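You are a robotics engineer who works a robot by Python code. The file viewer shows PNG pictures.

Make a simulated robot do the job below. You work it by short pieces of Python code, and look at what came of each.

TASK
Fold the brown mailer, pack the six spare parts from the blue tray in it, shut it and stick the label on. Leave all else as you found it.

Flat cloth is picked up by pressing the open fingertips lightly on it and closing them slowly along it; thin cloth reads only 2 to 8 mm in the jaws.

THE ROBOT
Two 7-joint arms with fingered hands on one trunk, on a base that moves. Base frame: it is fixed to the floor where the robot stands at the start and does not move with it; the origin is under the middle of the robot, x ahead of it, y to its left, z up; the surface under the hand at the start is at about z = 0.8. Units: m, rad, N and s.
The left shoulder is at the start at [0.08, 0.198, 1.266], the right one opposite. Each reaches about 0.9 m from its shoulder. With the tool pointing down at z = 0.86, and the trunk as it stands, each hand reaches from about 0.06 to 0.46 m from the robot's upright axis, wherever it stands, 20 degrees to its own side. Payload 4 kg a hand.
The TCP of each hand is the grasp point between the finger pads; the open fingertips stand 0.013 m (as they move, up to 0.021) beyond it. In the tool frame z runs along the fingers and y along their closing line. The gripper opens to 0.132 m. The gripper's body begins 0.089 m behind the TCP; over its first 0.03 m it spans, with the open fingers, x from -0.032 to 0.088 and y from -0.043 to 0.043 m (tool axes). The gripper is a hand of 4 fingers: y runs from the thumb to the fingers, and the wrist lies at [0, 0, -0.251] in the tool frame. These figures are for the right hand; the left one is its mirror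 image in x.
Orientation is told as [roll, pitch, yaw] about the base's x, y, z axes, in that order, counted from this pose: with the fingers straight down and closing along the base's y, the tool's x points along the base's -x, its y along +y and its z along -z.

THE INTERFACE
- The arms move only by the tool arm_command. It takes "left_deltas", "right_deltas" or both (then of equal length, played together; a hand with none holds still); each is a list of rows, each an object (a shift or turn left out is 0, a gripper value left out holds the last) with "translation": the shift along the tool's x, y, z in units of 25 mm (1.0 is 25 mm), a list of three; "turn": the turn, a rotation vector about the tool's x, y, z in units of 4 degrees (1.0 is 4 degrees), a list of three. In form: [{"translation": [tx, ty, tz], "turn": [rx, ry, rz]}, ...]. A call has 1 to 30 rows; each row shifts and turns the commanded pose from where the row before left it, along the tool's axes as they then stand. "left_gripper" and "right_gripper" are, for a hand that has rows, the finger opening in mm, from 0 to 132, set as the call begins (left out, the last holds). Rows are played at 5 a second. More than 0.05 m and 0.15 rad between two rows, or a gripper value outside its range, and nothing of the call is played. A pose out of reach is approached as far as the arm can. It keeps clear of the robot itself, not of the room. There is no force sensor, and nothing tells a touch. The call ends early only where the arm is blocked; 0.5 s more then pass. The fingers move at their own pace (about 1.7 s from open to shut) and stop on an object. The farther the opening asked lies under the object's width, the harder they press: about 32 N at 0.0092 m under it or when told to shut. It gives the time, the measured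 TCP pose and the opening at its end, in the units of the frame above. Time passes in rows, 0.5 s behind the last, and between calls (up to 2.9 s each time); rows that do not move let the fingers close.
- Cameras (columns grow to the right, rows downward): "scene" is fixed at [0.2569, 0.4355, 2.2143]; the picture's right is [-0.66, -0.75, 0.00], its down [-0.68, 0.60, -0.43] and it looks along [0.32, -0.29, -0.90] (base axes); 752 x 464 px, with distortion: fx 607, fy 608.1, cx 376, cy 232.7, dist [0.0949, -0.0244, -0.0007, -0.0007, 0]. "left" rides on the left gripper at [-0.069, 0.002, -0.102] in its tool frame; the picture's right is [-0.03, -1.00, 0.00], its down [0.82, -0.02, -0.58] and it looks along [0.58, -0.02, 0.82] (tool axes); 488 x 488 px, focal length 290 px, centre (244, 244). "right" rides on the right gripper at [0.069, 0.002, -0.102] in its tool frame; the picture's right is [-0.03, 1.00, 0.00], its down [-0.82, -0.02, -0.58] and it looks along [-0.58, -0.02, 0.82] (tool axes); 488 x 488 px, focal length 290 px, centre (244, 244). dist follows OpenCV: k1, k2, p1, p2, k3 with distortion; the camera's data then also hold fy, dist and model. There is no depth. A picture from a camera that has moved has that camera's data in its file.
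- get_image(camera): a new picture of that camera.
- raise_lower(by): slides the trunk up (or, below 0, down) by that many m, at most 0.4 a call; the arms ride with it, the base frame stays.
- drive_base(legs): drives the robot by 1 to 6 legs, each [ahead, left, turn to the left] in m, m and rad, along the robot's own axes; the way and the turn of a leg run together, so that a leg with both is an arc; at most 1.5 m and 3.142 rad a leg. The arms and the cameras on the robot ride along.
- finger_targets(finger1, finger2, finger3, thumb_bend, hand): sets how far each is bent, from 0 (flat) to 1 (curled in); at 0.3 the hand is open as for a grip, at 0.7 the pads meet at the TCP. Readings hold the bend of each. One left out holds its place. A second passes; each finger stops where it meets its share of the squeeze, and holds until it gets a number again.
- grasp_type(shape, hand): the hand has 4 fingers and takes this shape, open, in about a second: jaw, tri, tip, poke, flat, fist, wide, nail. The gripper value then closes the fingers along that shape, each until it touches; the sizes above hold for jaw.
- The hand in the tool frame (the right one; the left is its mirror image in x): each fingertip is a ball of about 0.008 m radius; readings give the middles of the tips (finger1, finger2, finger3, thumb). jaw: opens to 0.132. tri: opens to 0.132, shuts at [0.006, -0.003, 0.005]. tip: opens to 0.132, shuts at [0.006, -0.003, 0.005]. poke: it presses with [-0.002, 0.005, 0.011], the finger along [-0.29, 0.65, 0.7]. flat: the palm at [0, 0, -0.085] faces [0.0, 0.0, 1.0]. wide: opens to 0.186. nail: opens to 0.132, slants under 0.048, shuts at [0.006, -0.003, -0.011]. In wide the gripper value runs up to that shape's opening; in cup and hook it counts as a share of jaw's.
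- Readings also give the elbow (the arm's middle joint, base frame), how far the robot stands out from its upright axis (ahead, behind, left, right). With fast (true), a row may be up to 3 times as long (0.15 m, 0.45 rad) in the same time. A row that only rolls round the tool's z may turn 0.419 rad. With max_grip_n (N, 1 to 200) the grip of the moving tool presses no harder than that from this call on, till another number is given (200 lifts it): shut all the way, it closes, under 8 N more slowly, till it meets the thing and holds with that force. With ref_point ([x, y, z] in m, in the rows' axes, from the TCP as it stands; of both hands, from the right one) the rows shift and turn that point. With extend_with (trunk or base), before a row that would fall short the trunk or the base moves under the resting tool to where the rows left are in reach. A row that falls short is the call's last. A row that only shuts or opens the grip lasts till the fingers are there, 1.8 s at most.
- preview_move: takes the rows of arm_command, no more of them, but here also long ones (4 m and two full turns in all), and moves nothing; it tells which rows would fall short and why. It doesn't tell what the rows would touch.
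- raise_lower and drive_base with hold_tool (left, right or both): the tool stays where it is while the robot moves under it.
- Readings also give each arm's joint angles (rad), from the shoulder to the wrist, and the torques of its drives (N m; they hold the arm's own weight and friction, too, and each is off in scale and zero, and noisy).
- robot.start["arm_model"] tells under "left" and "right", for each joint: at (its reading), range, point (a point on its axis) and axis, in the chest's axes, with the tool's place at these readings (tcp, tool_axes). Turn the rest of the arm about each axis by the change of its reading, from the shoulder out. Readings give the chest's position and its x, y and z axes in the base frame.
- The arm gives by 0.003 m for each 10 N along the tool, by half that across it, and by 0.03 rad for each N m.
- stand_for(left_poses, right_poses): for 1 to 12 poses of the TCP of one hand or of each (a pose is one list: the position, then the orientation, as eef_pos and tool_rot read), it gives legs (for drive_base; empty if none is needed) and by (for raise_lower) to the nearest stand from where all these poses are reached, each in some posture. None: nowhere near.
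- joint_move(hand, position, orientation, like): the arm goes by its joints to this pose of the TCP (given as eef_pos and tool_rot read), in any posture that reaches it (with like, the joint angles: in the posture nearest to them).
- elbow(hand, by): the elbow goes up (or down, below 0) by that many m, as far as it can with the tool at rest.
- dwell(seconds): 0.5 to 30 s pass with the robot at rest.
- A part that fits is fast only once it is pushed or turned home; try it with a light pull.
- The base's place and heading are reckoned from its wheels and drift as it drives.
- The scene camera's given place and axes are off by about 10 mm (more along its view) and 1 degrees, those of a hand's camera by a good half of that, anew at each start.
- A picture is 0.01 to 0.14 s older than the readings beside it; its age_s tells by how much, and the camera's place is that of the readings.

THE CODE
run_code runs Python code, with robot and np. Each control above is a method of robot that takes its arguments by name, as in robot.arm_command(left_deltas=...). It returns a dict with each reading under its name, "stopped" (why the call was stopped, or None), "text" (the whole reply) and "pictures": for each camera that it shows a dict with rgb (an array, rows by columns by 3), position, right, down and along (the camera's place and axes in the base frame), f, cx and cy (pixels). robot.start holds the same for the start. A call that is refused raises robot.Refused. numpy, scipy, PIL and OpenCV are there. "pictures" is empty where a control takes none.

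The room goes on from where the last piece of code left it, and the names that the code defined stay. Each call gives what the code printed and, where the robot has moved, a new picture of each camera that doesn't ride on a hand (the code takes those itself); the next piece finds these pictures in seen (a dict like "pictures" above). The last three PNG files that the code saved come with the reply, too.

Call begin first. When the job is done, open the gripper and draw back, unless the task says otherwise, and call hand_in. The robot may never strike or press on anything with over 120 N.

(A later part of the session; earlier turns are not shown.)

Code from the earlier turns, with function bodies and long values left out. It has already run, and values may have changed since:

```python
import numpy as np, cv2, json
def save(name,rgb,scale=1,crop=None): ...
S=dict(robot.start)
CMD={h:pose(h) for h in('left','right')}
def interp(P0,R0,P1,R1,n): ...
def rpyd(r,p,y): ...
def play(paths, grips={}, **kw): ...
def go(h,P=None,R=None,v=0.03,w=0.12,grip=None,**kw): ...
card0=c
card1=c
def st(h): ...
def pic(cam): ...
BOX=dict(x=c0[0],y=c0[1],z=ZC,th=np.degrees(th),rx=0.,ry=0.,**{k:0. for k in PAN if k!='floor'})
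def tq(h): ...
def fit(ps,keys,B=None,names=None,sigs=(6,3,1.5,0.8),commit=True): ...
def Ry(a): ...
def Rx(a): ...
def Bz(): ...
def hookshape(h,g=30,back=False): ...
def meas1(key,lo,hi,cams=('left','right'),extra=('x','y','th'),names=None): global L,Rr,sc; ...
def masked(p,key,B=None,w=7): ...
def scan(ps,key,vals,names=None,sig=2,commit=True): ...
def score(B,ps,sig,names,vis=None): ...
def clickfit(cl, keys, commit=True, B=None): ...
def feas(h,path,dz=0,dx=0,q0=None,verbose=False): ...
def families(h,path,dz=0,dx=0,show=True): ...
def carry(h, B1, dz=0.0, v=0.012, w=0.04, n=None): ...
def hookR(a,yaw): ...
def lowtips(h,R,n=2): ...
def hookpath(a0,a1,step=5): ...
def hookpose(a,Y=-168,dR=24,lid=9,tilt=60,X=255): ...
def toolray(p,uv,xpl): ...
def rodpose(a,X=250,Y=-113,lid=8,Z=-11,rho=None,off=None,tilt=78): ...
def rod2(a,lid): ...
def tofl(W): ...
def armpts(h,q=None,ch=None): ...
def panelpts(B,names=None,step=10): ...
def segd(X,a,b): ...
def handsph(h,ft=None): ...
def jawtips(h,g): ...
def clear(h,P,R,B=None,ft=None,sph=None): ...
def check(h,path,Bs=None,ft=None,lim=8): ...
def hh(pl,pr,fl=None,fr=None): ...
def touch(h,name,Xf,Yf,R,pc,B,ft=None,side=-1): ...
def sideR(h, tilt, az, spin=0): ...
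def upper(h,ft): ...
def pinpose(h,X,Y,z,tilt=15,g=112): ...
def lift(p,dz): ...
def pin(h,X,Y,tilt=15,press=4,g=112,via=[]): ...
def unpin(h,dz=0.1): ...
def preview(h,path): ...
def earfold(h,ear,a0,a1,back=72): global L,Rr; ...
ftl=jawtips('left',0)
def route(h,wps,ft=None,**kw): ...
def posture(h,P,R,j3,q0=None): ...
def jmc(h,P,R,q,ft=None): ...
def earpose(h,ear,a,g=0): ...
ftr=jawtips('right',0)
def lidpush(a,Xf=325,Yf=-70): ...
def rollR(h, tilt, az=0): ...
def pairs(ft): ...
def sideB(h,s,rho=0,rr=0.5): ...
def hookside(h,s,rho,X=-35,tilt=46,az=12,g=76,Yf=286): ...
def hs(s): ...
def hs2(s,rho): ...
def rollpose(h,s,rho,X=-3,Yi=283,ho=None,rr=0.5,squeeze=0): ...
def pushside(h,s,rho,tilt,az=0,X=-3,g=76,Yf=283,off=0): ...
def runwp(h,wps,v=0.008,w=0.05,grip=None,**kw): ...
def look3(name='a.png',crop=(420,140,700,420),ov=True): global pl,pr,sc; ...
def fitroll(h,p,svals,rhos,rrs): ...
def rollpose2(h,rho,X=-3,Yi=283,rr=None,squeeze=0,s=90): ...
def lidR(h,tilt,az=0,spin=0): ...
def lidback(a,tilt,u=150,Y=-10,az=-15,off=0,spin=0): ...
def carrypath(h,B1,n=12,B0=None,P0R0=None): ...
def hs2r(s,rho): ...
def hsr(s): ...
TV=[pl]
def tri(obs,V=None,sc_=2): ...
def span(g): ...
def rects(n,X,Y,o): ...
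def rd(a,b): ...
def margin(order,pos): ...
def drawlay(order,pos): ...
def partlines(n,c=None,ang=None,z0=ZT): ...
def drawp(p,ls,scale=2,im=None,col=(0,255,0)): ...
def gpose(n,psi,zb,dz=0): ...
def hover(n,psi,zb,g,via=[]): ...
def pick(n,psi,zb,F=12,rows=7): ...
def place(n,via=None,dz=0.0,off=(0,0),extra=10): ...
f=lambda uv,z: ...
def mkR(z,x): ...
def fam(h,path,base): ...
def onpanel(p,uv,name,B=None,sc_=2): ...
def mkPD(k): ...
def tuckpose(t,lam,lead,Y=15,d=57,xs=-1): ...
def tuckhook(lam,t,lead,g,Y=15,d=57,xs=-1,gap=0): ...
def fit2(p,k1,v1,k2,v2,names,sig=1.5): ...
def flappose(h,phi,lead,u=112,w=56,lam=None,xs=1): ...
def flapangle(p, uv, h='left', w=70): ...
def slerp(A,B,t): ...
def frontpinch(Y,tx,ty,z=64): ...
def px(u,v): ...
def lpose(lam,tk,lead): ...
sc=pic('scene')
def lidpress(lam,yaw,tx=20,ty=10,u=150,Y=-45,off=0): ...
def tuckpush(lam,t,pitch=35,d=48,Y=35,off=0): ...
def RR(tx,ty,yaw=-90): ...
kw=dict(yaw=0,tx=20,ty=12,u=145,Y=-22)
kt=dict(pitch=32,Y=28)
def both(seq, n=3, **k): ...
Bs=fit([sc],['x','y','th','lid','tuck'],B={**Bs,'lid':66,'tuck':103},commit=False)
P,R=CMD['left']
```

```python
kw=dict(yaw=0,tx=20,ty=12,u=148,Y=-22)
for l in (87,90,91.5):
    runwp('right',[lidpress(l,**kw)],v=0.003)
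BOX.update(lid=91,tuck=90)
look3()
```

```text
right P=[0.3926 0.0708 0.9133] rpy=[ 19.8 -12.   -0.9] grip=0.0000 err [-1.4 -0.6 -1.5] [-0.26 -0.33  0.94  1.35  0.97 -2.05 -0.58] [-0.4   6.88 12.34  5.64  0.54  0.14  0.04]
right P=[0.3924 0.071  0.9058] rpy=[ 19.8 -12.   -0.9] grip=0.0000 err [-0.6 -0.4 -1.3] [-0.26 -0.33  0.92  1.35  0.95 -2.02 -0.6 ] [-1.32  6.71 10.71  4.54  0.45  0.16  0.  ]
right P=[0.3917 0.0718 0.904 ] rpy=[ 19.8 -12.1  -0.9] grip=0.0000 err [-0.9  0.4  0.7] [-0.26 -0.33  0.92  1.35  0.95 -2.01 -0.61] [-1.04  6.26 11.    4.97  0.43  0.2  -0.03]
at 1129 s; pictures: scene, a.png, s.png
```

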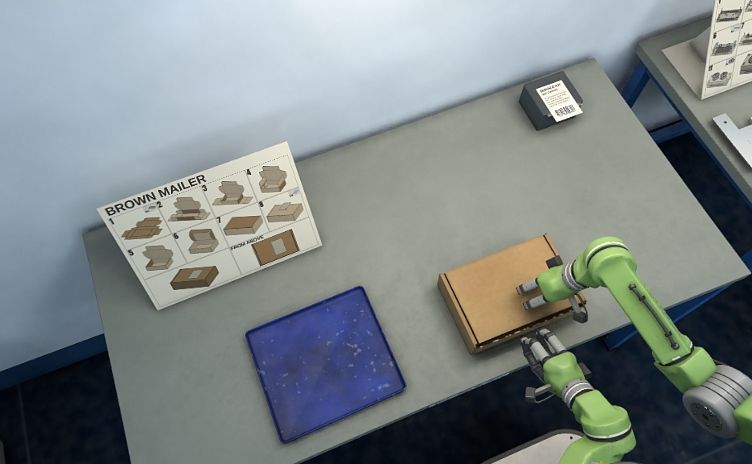

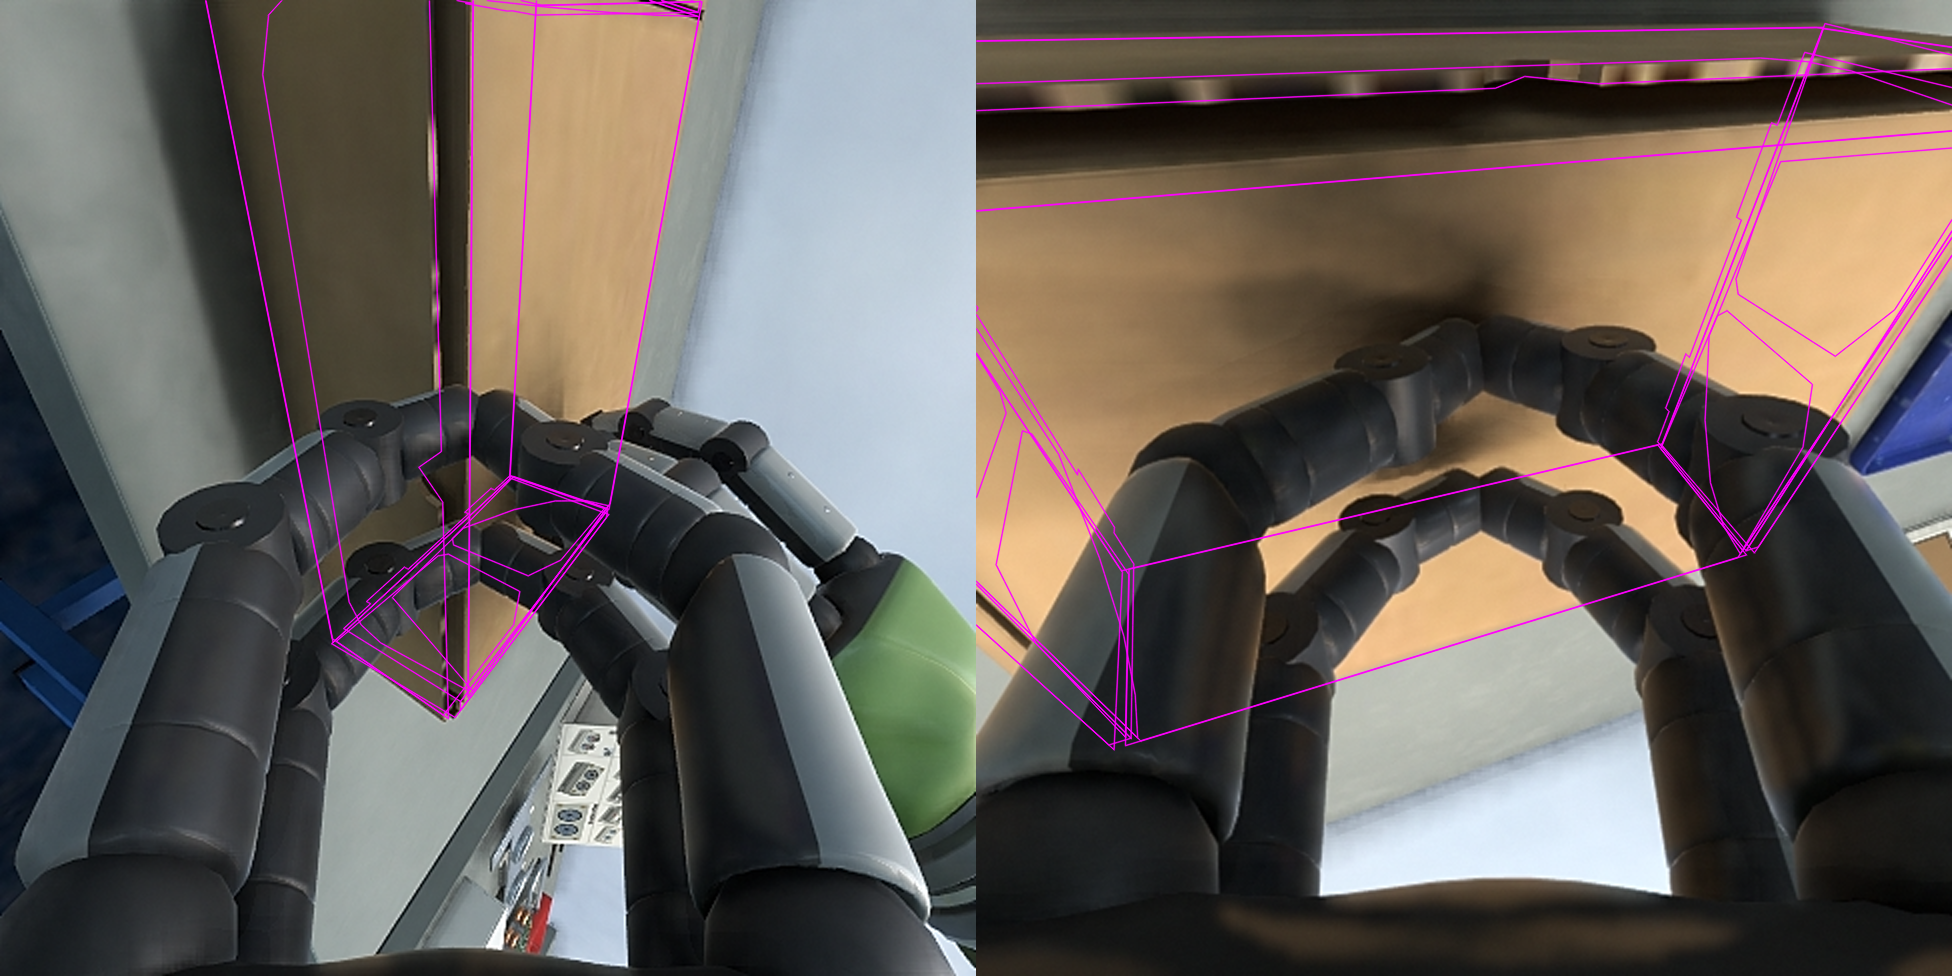

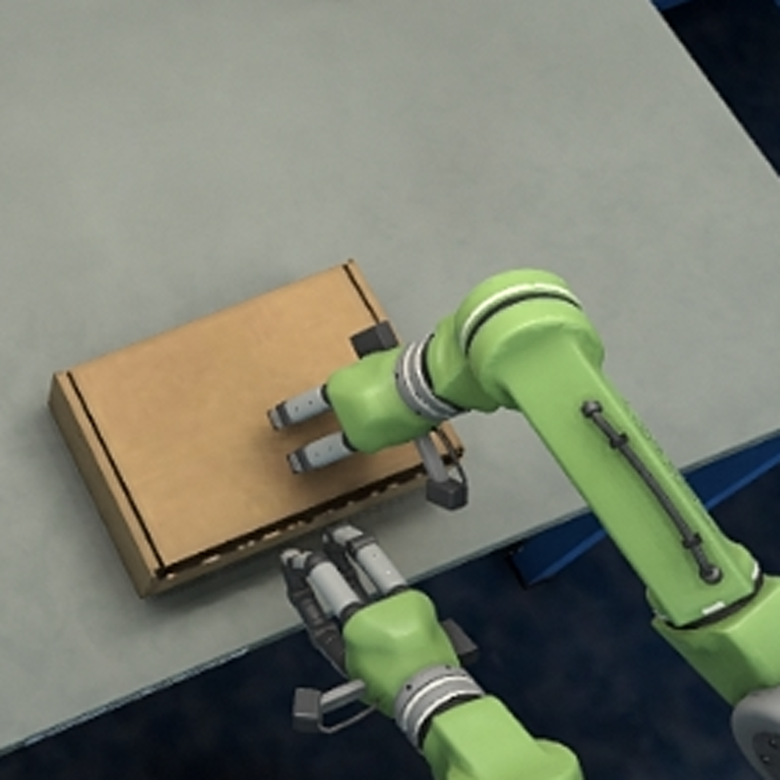

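```python
ims=[]
def snap(): 
    p=pic('left'); ims.append(cv2.resize(p['rgb'][0:200,160:380],None,fx=2.2,fy=2.2,interpolation=cv2.INTER_CUBIC))
snap()
for l in (92.5,93.5):
    runwp('right',[lidpress(l,**kw)],v=0.003); snap()
P,R=CMD['right']
go('right',P+[0,0,0.02],R,v=0.003); snap()
look3()
save('b.png',np.hstack(ims))
```

```text
right P=[0.392  0.07   0.9019] rpy=[ 19.8 -12.   -0.9] grip=0.0000 err [-0.4 -1.4  1.2] [-0.27 -0.33  0.91  1.35  0.94 -2.   -0.61] [-0.95  7.06 11.03  4.68  0.51  0.29 -0.05]
right P=[0.3906 0.0718 0.8977] rpy=[ 19.8 -12.   -0.9] grip=0.0000 err [-1.7  0.3 -0.4] [-0.26 -0.33  0.9   1.35  0.94 -1.99 -0.62] [-0.76  6.54 11.14  5.06  0.39  0.15 -0.04]
right P=[0.3898 0.0724 0.9165] rpy=[ 19.8 -12.1  -0.9] grip=0.0000 err [-2.4  0.9 -1.6]
at 1132 s; pictures: scene, a.png, s.png, b.png
```

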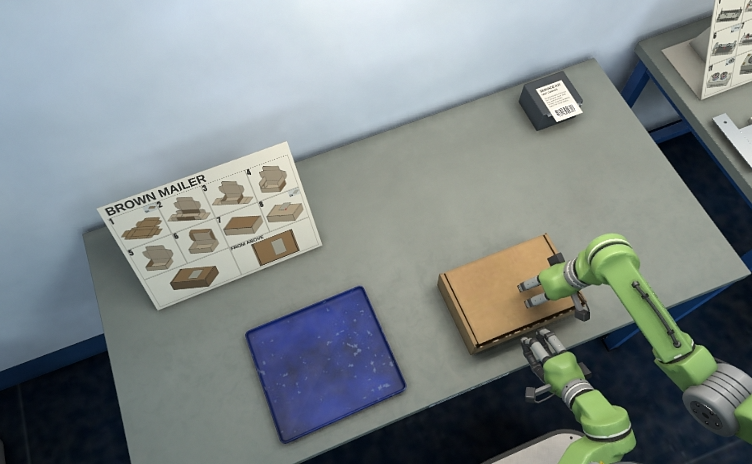

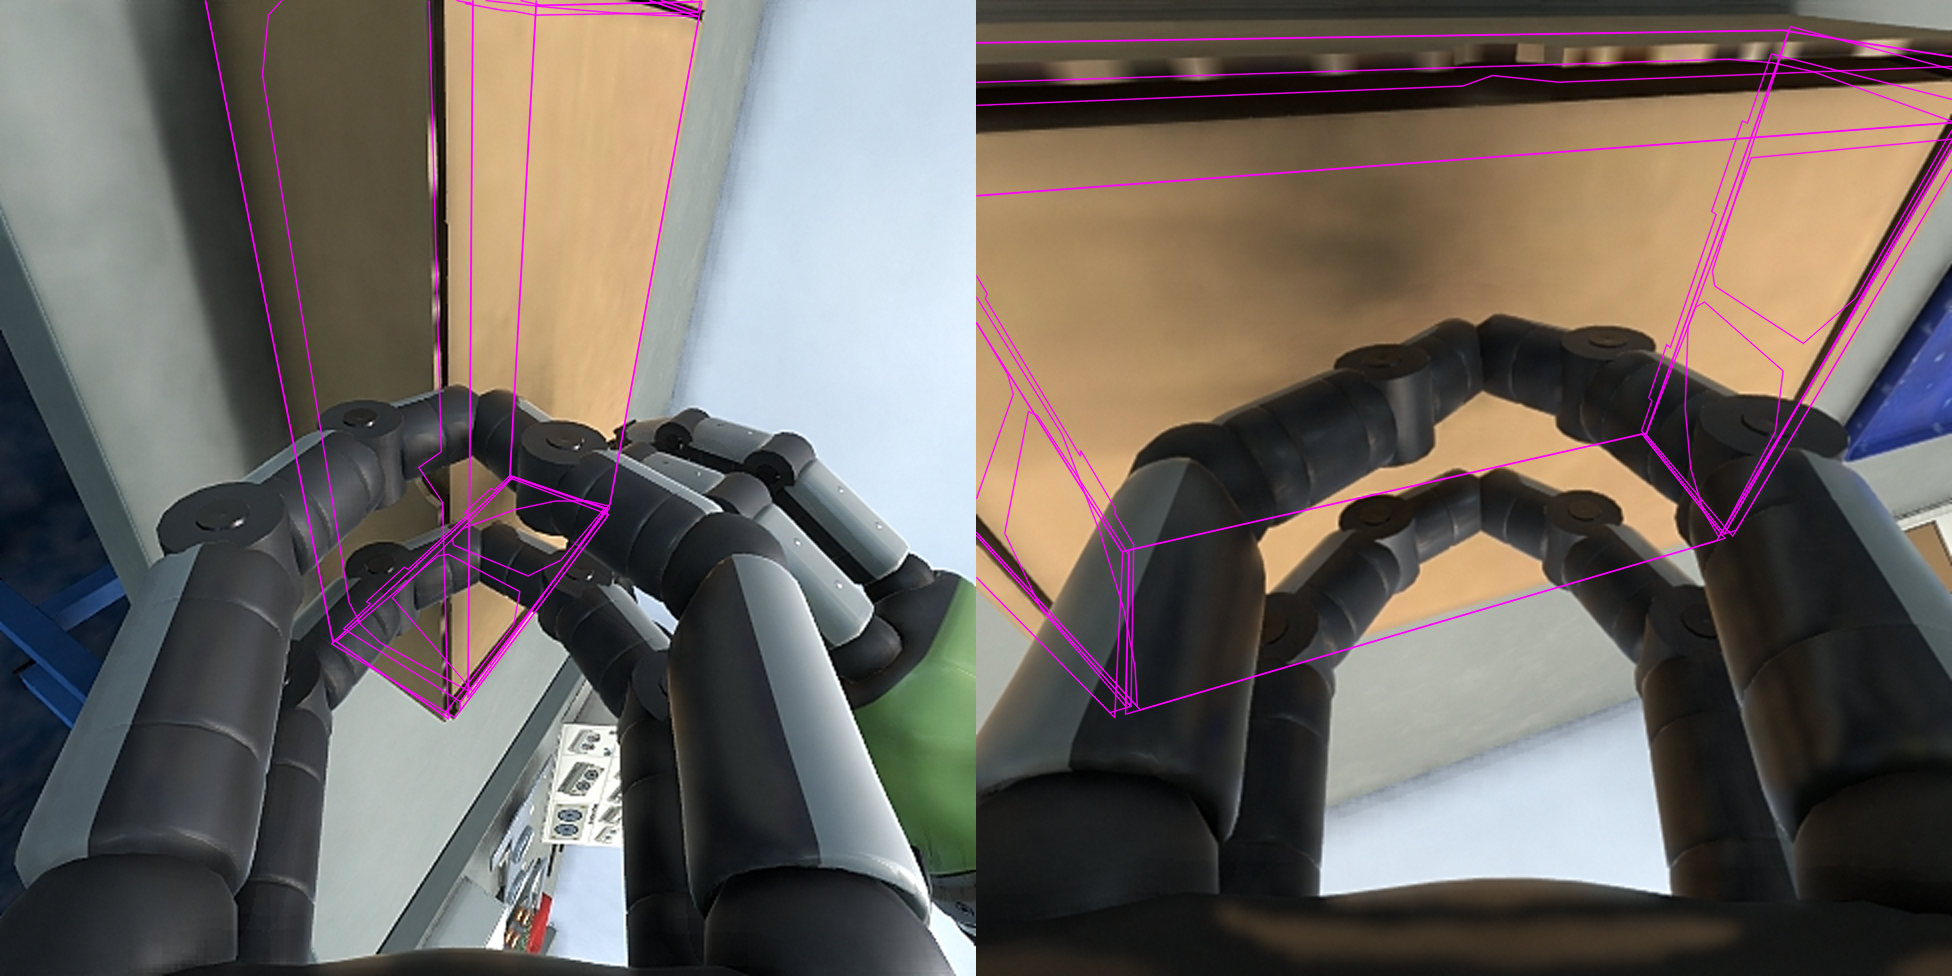

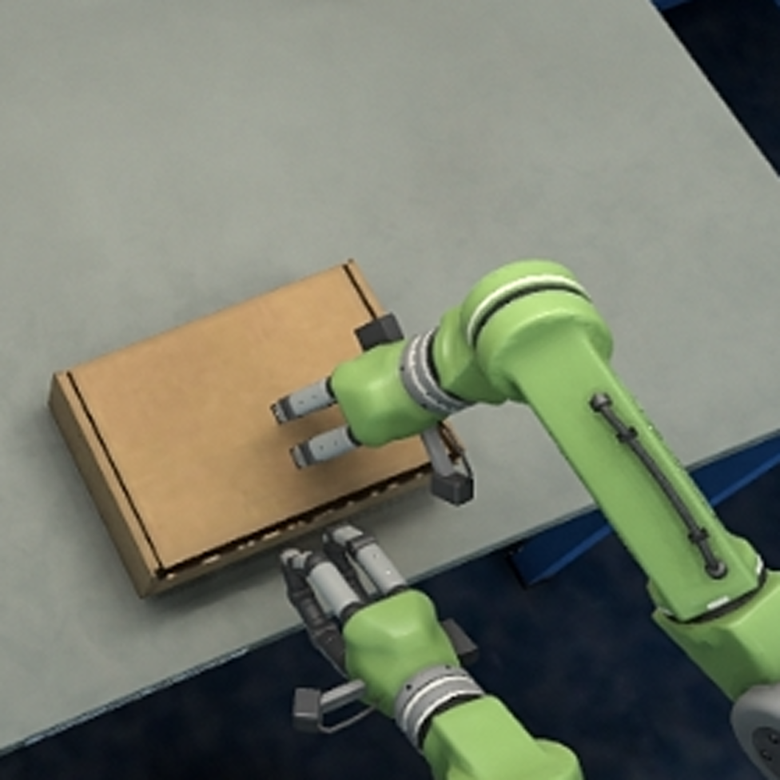

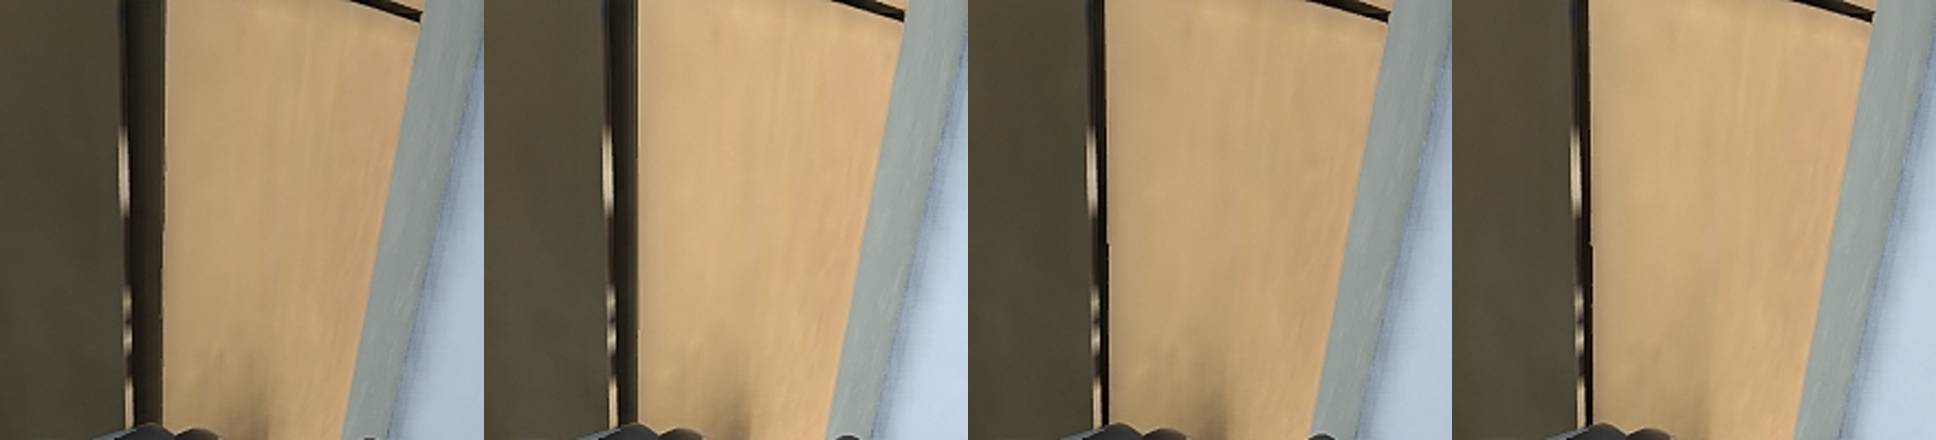

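```python
BOX.update(lid=93)
P,R=CMD['right']
ok=route('right',[(P+[0,-0.02,0.06],R),(np.array([0.40,-0.12,1.02]),RR(25,15,0))],ftr,v=0.02,grip=100)
P,R=CMD['left']
Rl=Bz()@Ry(-35)@Rx(-20)@rpyd(0,0,90)
wl=[(P+[0.0,0.04,0.04],R),(np.array([0.34,0.27,1.0]),Rl)]
print(feas('left',wl))
ok=route('left',wl,ftl,v=0.02)
look3()
```

```text
clearance right 13 {}
right P=[ 0.398  -0.1221  1.0193] rpy=[ 25.  -15.2  -0.7] grip=0.0988 err [-2.  -2.1 -0.7] [ 0.32 -0.4   1.31  1.2   1.53 -2.52 -0.71]
(np.float64(1.979775186081669e-05), array([[-0.9216, -1.1003,  0.9038,  1.8626, -0.5029, -1.2787, -1.6908],
       [ 0.3145, -0.9709,  1.225 ,  1.7572,  1.1108, -1.8635, -2.8753]]))
  clearance left 10 {}
STOPPED: stopped in row 9 (left hand): the arm was blocked (arm near the robot's body); the commanded pose is now the measured one
  !! stopped in row 9 (left hand): the arm was blocked (arm near the robot's body); the commanded pose is now the measured one
left P=[0.3245 0.2255 0.9834] rpy=[-45.    9.4  81.6] grip=0.0001 err [-15.5 -44.5 -16.6] [-0.03 -1.17  1.05  2.    0.58 -1.3  -2.84]
at 1138 s; pictures: scene, a.png, s.png
```

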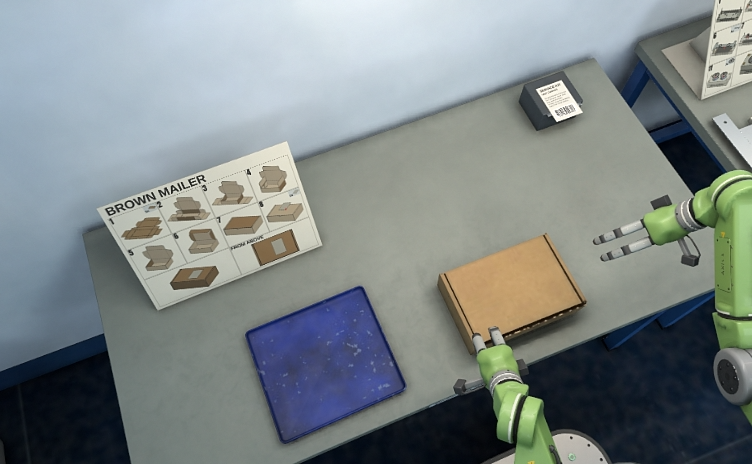

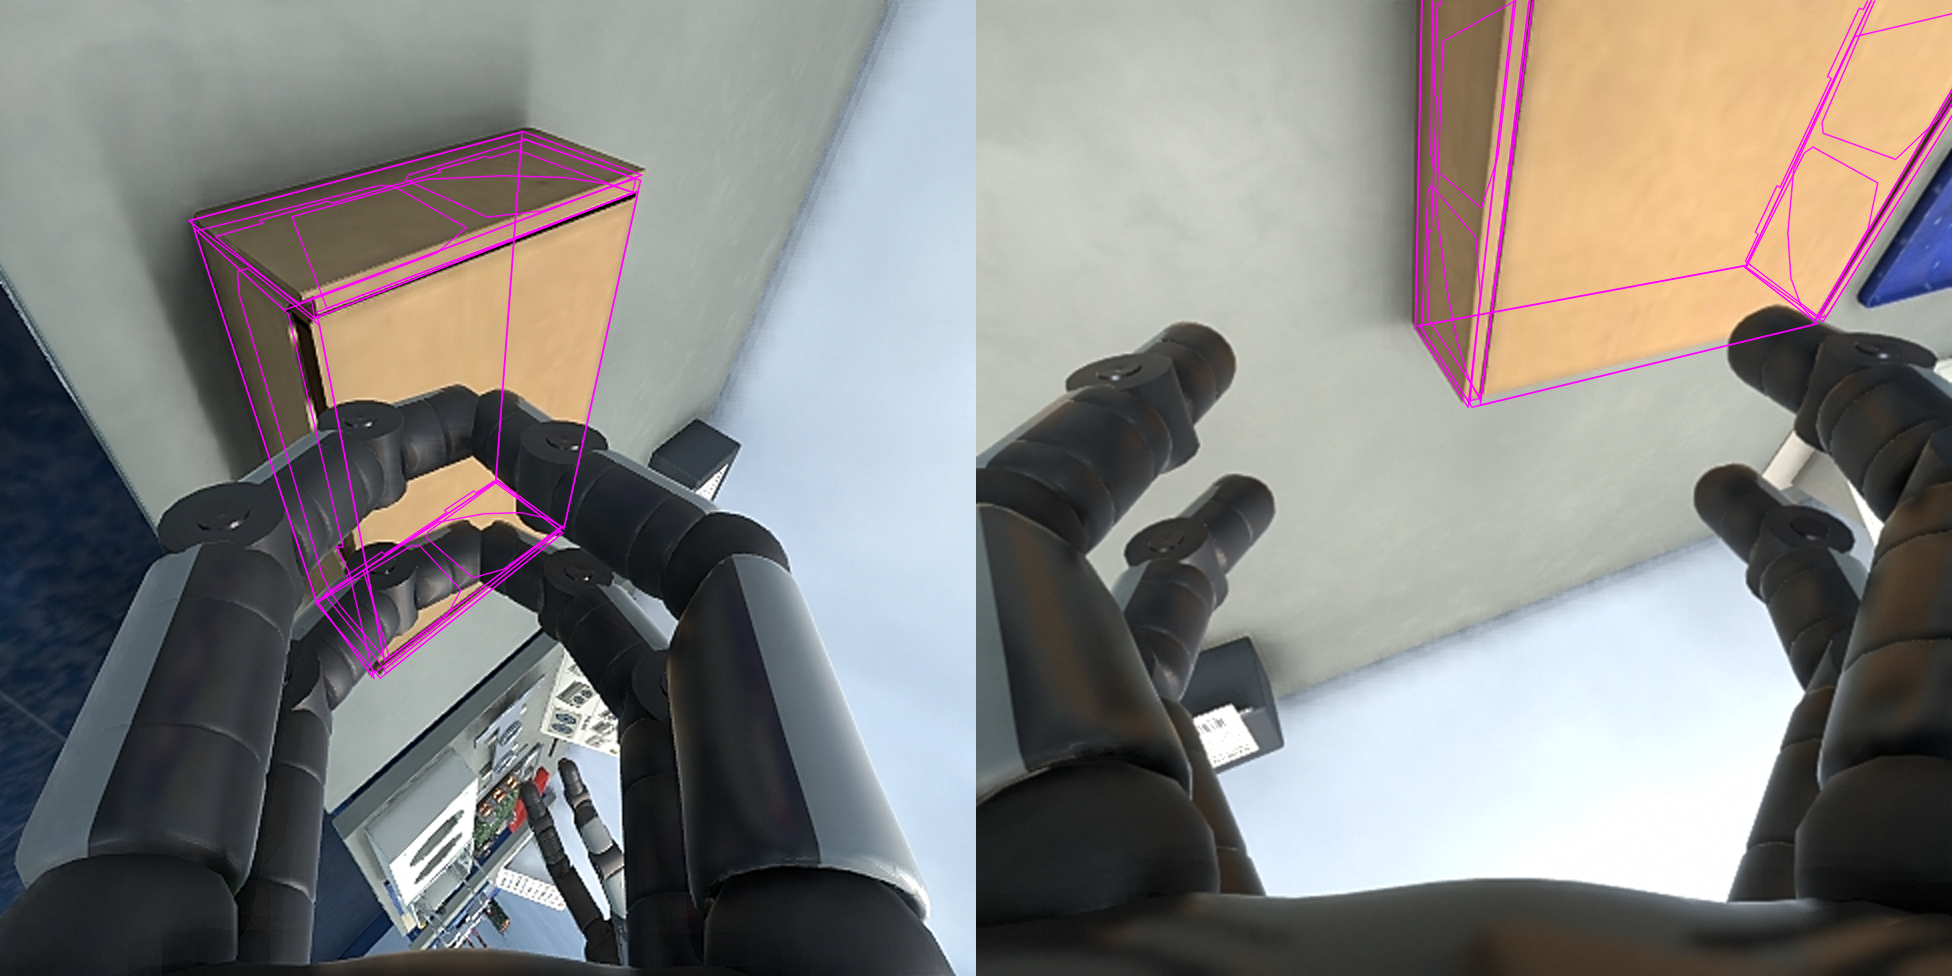

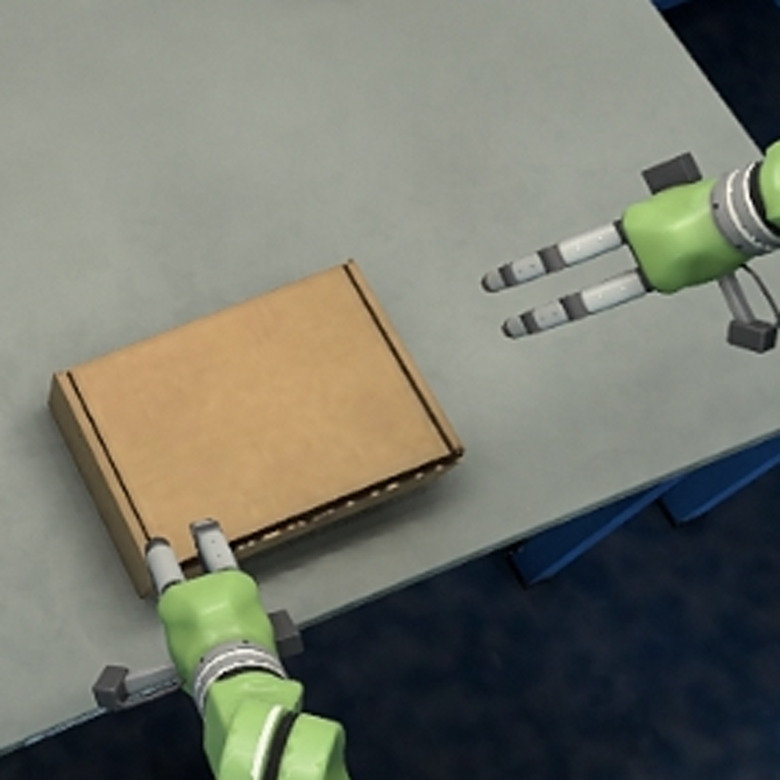

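```python
P,R=CMD['left']
wl=[(np.array([0.42,0.25,1.03]),R)]
print(feas('left',wl))
ok=route('left',wl,ftl,v=0.015)
for n in ('card0','card1','TV'):
    v=globals().get(n); print(n,type(v), (v.shape if hasattr(v,'shape') else (list(v.keys()) if isinstance(v,dict) else len(v))))
```

```text
(np.float64(1.6986717502218241e-06), array([[ 0.0677, -0.828 ,  1.2578,  1.657 ,  0.7406, -1.5916, -2.7691]]))
  clearance left 8 {}
left P=[0.4219 0.2499 1.0293] rpy=[-44.9   9.4  81.5] grip=0.0001 err [ 1.9 -0.1 -0.7] [ 0.07 -0.84  1.26  1.66  0.74 -1.59 -2.78]
card0 <class 'dict'> ['position', 'right', 'down', 'along', 'f', 'cx', 'cy', 'age_s', 'rgb']
card1 <class 'dict'> ['position', 'right', 'down', 'along', 'f', 'cx', 'cy', 'age_s', 'rgb']
TV <class 'list'> 6
at 1140 s; pictures: scene
```

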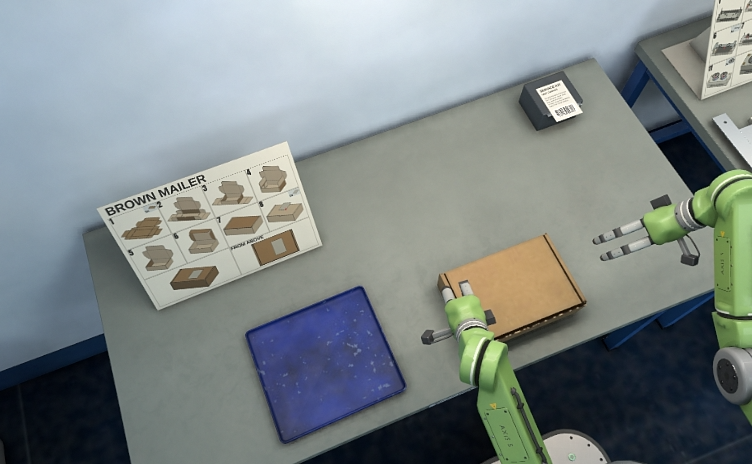

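```python
f=lambda p:cv2.resize(p['rgb'],(976,976),interpolation=cv2.INTER_CUBIC)
save('a.png',np.hstack([f(card0),f(card1)]))
save('b.png',np.hstack([f(TV[1]),f(TV[2])]))
save('c.png',cv2.resize(sc['rgb'][130:320,90:330],None,fx=6,fy=6,interpolation=cv2.INTER_CUBIC))
```

```text
at 1140 s; pictures: a.png, b.png, c.png
```

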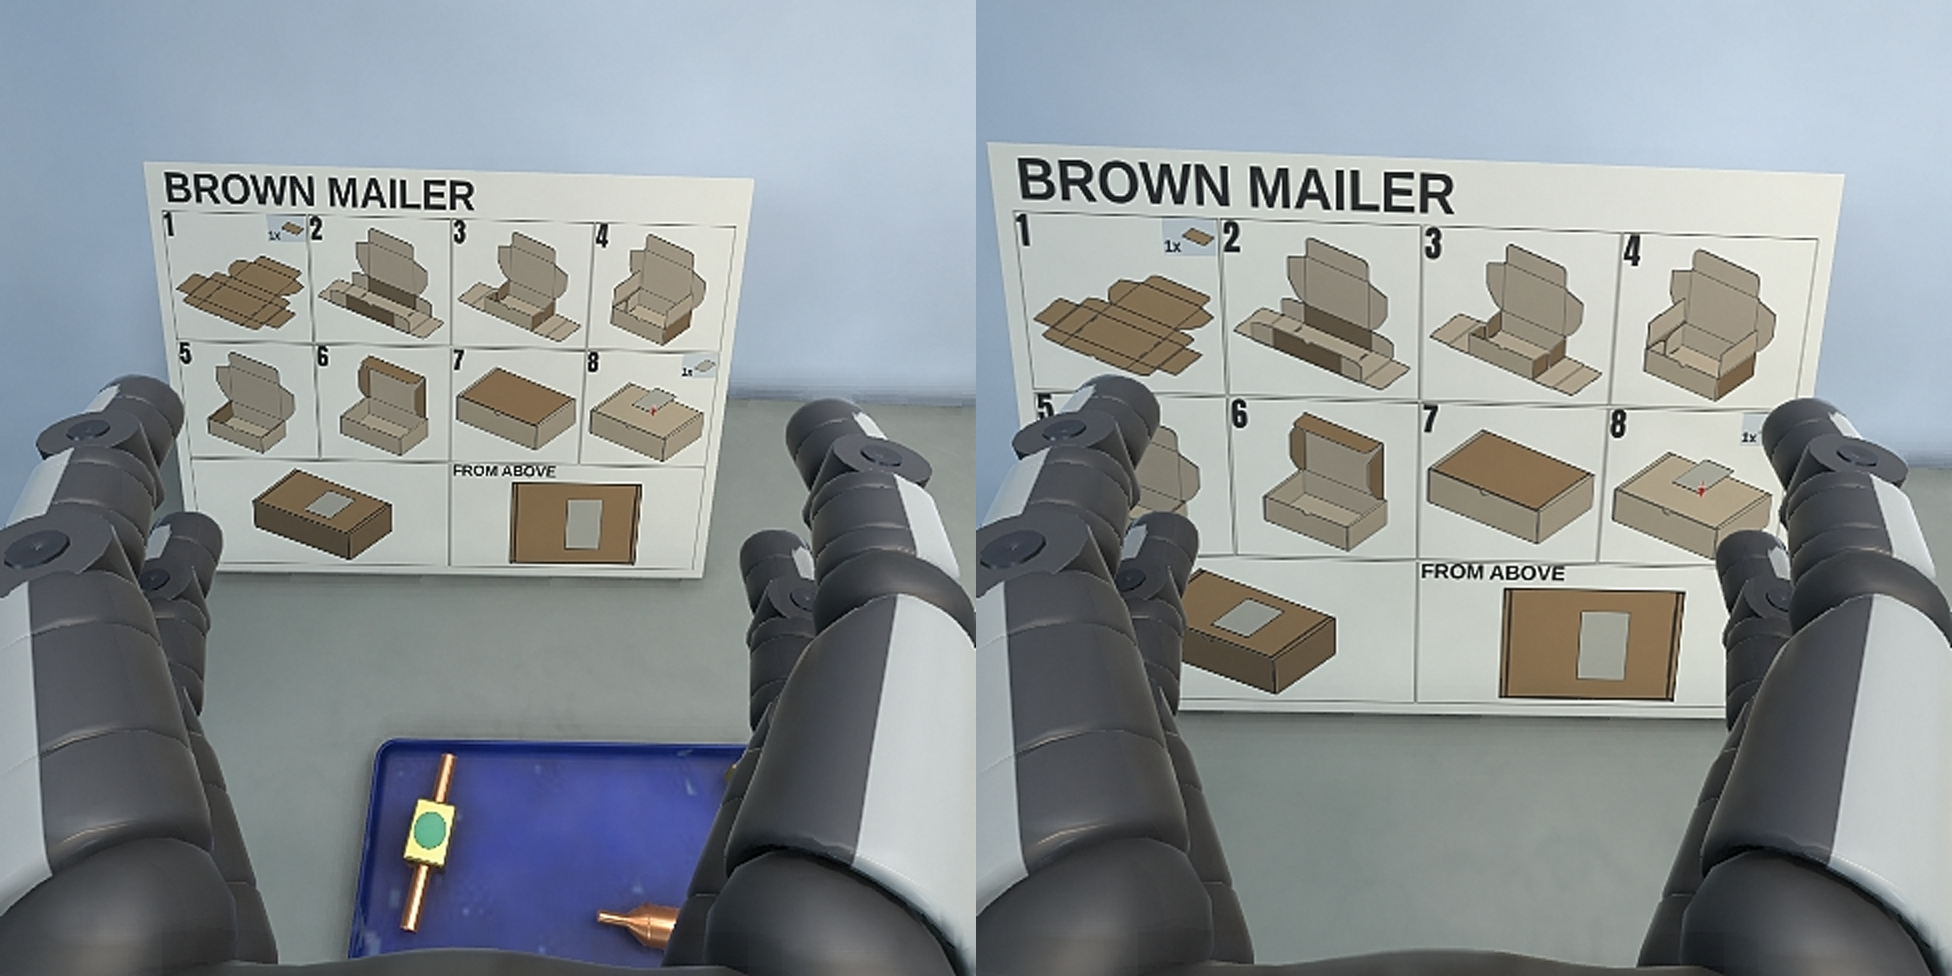

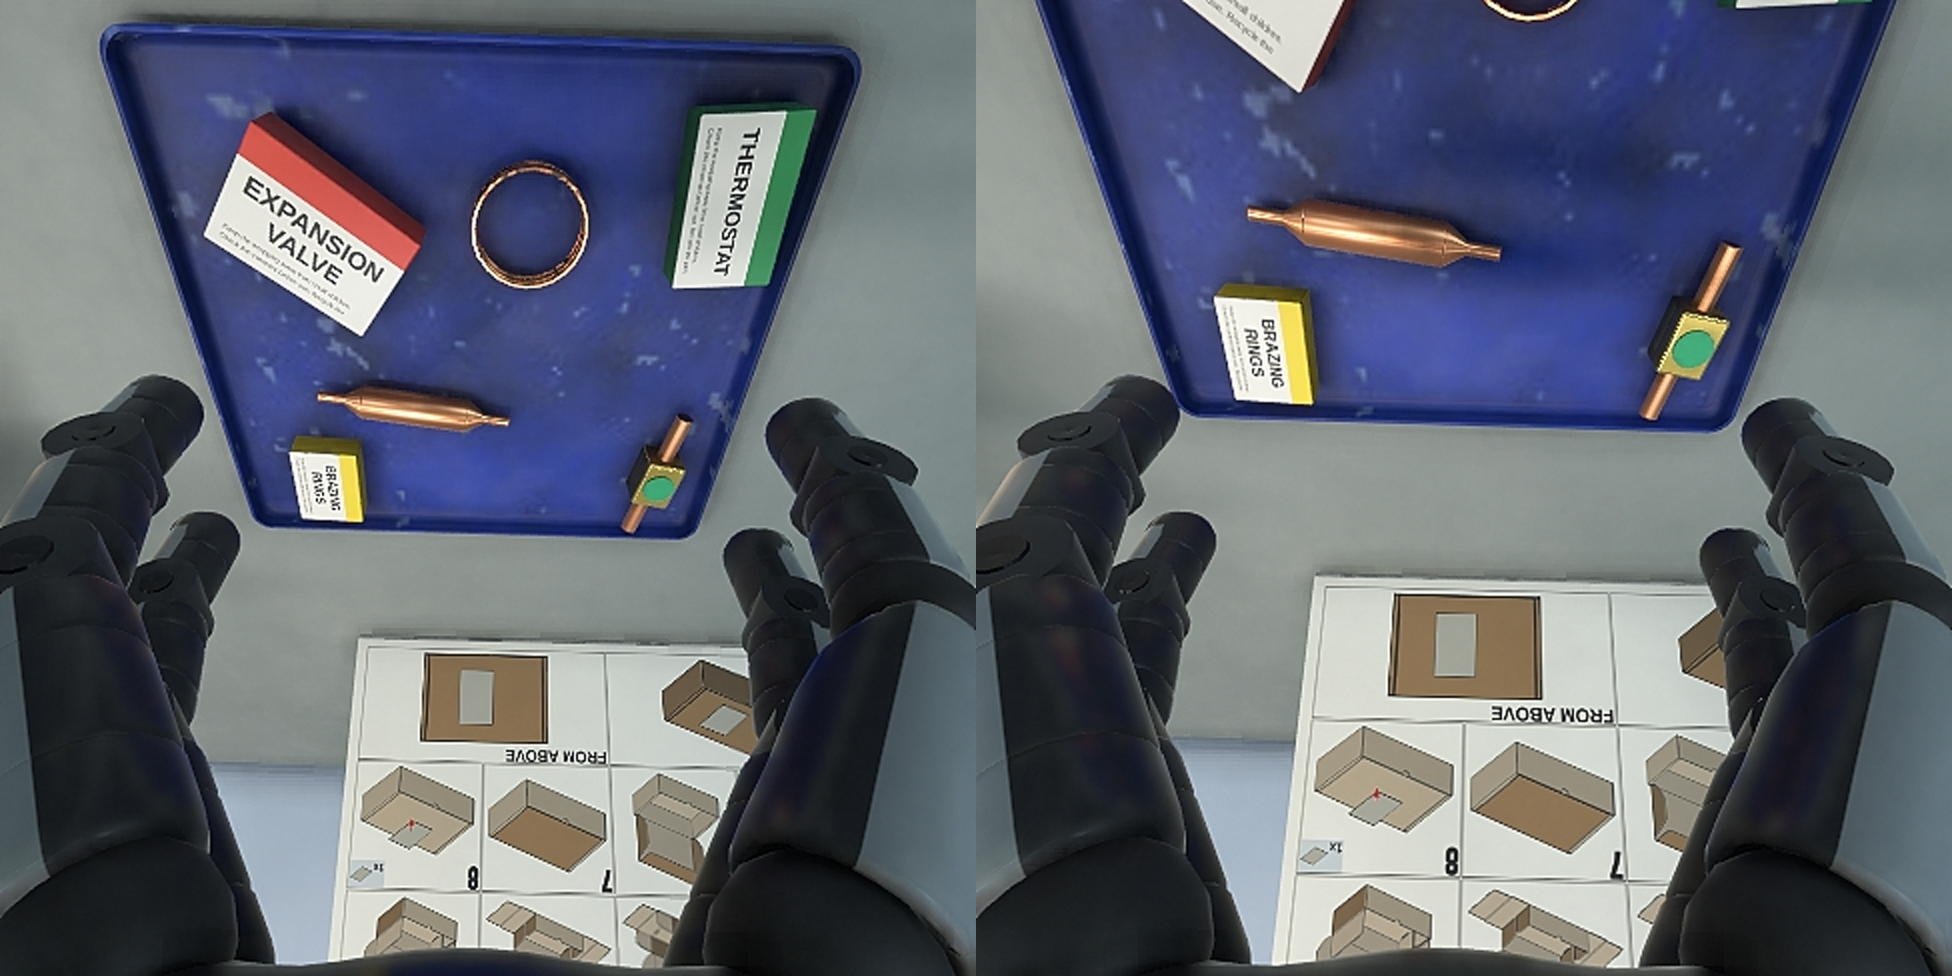

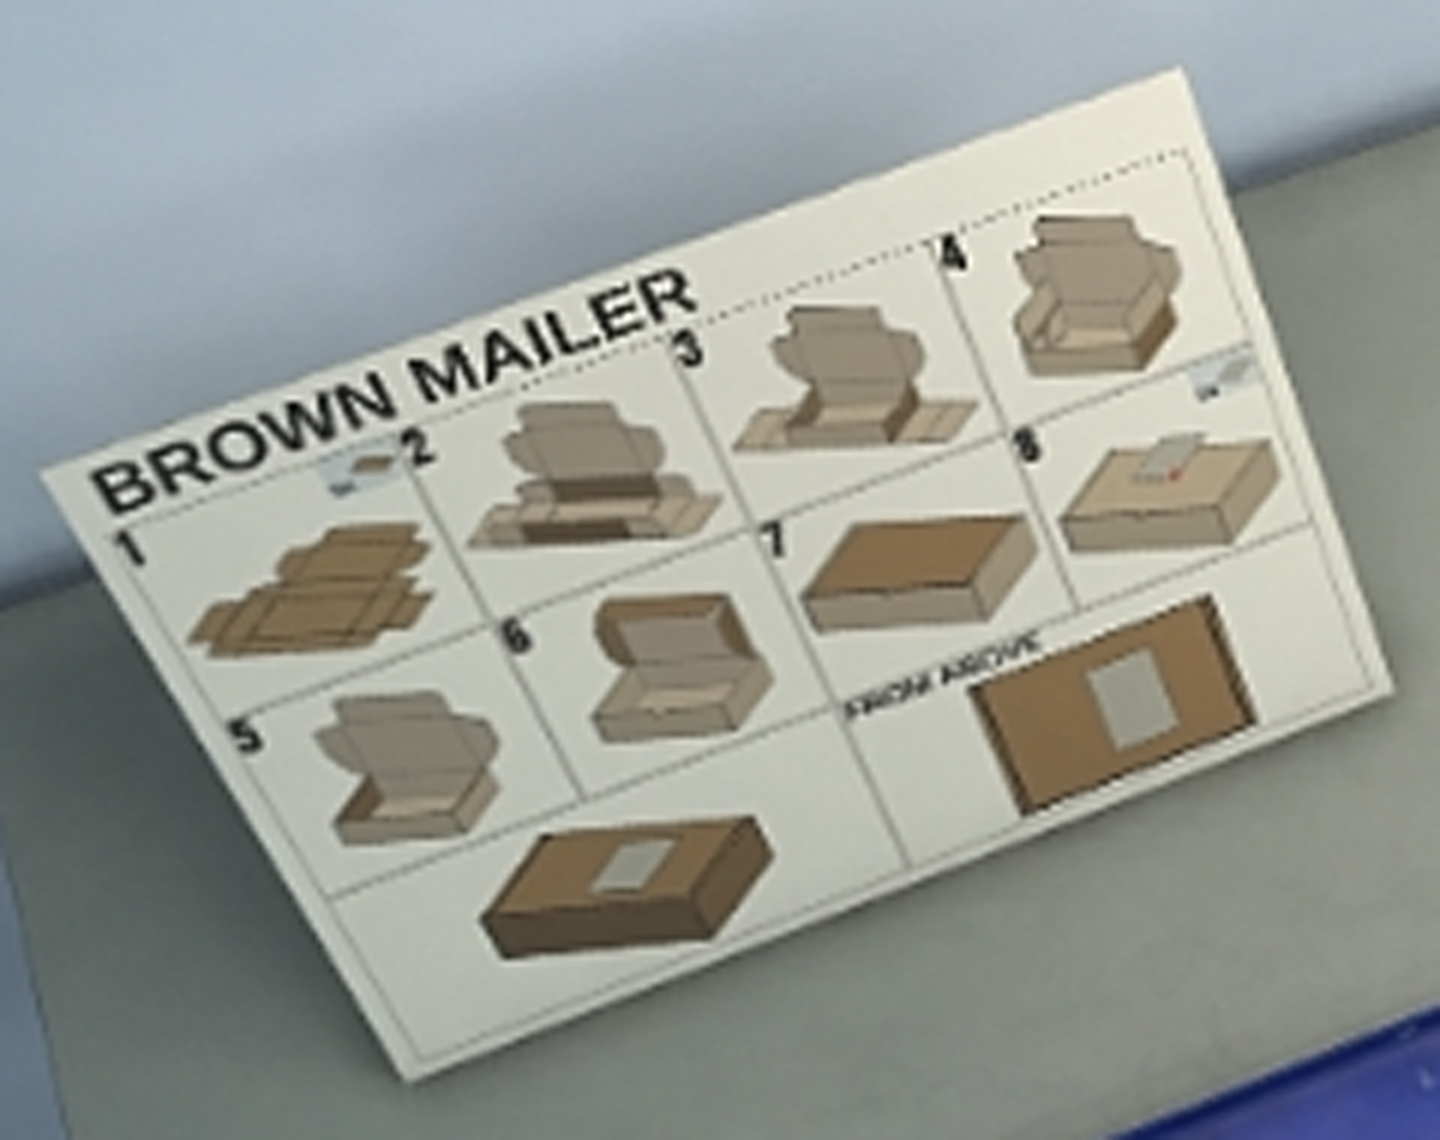

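```python
H=cv2.getPerspectiveTransform(np.float32([(1503,589),(1686,592),(1676,701),(1500,698)]),np.float32([(95,141),(95,-141),(-95,-141),(-95,141)]))
print(cv2.perspectiveTransform(np.float32([[(1580,611),(1629,612),(1625,680),(1578,679)]]),H).round(1))
print({k:v for k,v in S.items() if k not in('pictures','text') and not k.startswith('left') and not k.startswith('right')})
sc=pic('scene')
save('c.png',cv2.resize(sc['rgb'][50:150,500:610],None,fx=9,fy=9,interpolation=cv2.INTER_CUBIC))
```

```text
[[[ 60.   20.5]
  [ 59.7 -55.6]
  [-58.8 -57. ]
  [-58.5  17.8]]]
{'stopped': None, 'clock': 1139.9, 'trunk travel left (down, up)': [-0.755, 0.085], 'robot x, y, heading': [-0.0663, 0.0591, -0.345], 'stands out': [0.533, 0.275, 0.283, 0.377], 'chest position': [-0.0664, 0.0579, 1.3382], 'chest axes': [[0.9408, -0.3389, -0.0017], [0.3389, 0.9408, 0.0002], [0.0016, -0.0007, 1.0]], 'arm_model': {'left': {'at': [-0.49794, 0.1686, 0.82973, 1.06011, 1.85651, 2.84925, -2.35759], 'range': [[-1.8675, 1.8675], [-1.15192, 2.16421], [-0.45379, 1.65806], [0.03491, 2.56563], [-2.86234, 2.86234], [-2.86234, 2.86234], [-3.00197, 3.00197]], 'point': [[0.0773, 0.199, 0.1001], [0.0775, 0.1989, 0.0001], [0.1026, 0.1853, -0.1654], [0.2439, 0.1085, -0.2257], [0.3345, 0.0592, -0.2116], [0.4953, -0.0282, -0.1139], [0.4955, -0.0283, -0.1839]], 'axis': [[-0.002, 0.0011, 1.0], [-0.4776, -0.8786, 0.0], [-0.4776, -0.8786, 0.0], [-0.4776, -0.8786, 0.0], [-0.7752, 0.4213, -0.4707], [-0.6148, 0.612, 0.4976], [-0.003, 0.0012, 1.0]], 'slides': [False, False, False, False, False, False, False], 'tcp': [0.4961, -0.0285, -0.3652], 'tool_axes': [[-1.0, -0.0001, -0.003], [-0.0001, 1.0, -0.0012], [0.003, -0.0012, -1.0]]}, 'right': {'at': [0.58469, -0.41155, 1.33029, 1.14302, 1.84726, 2.86059, -0.30823], 'range':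 [[-1.8675, 1.8675], [-1.15192, 2.16421], [-0.45379, 1.65806], [0.03491, 2.56563], [-2.86234, 2.86234], [-2.86234, 2.86234], [-3.00197, 3.00197]], 'point': [[0.0773, -0.196, 0.1006], [0.0775, -0.1961, 0.0005], [0.0218, -0.1592, -0.1536], [0.1515, -0.245, -0.2265], [0.2374, -0.3019, -0.212], [0.3898, -0.4028, -0.1137], [0.3901, -0.4029, -0.1837]], 'axis': [[0.002, -0.0011, -1.0], [-0.5519, -0.8339, -0.0002], [-0.5519, -0.8339, -0.0002], [-0.5519, -0.8339, -0.0002], [0.7345, -0.4862, 0.4735], [0.8268, -0.2636, -0.4969], [0.0036, -0.0012, -1.0]], 'slides': [False, False, False, False, False, False, False], 'tcp': [0.3907, -0.4031, -0.3651], 'tool_axes': [[-1.0, 0.0003, -0.0036], [0.0003, 1.0, -0.0012], [0.0036, -0.0012, -1.0]]}}, 'stopped in row 3 (left hand)': "the arm was blocked (arm near the robot's body); the commanded pose is now the measured one", 'stopped in row 2 (left hand)': "the arm was blocked (arm near the robot's body); the commanded pose is now the measured one", 'stopped in row 9 (right hand)': "the arm was blocked (arm near the robot's body); the commanded pose is now the measured one", 'stopped in row 10 (left hand)': "the arm was blocked (arm near the robot's body); the commanded pose is now the measured one", 'stopped (left hand)': "the arm was blocked (arm near the robot's body); the commanded pose is now the measured one", 'stopped in row 7 (left hand)': "the arm was blocked (arm near the robot's body); the commanded pose is now the measured one", 'stopped in row 11 (right hand)': "the arm was blocked (arm near the robot's body); the commanded pose is now the measured one", 'stopped in row 7 (right hand)': "the arm was blocked (arm near the robot's body); the commanded pose is now the measured one", 'stopped in row 9 (left hand)': "the arm was blocked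 (arm near the robot's body); the commanded pose is now the measured one"}
at 1140 s; pictures: c.png
```

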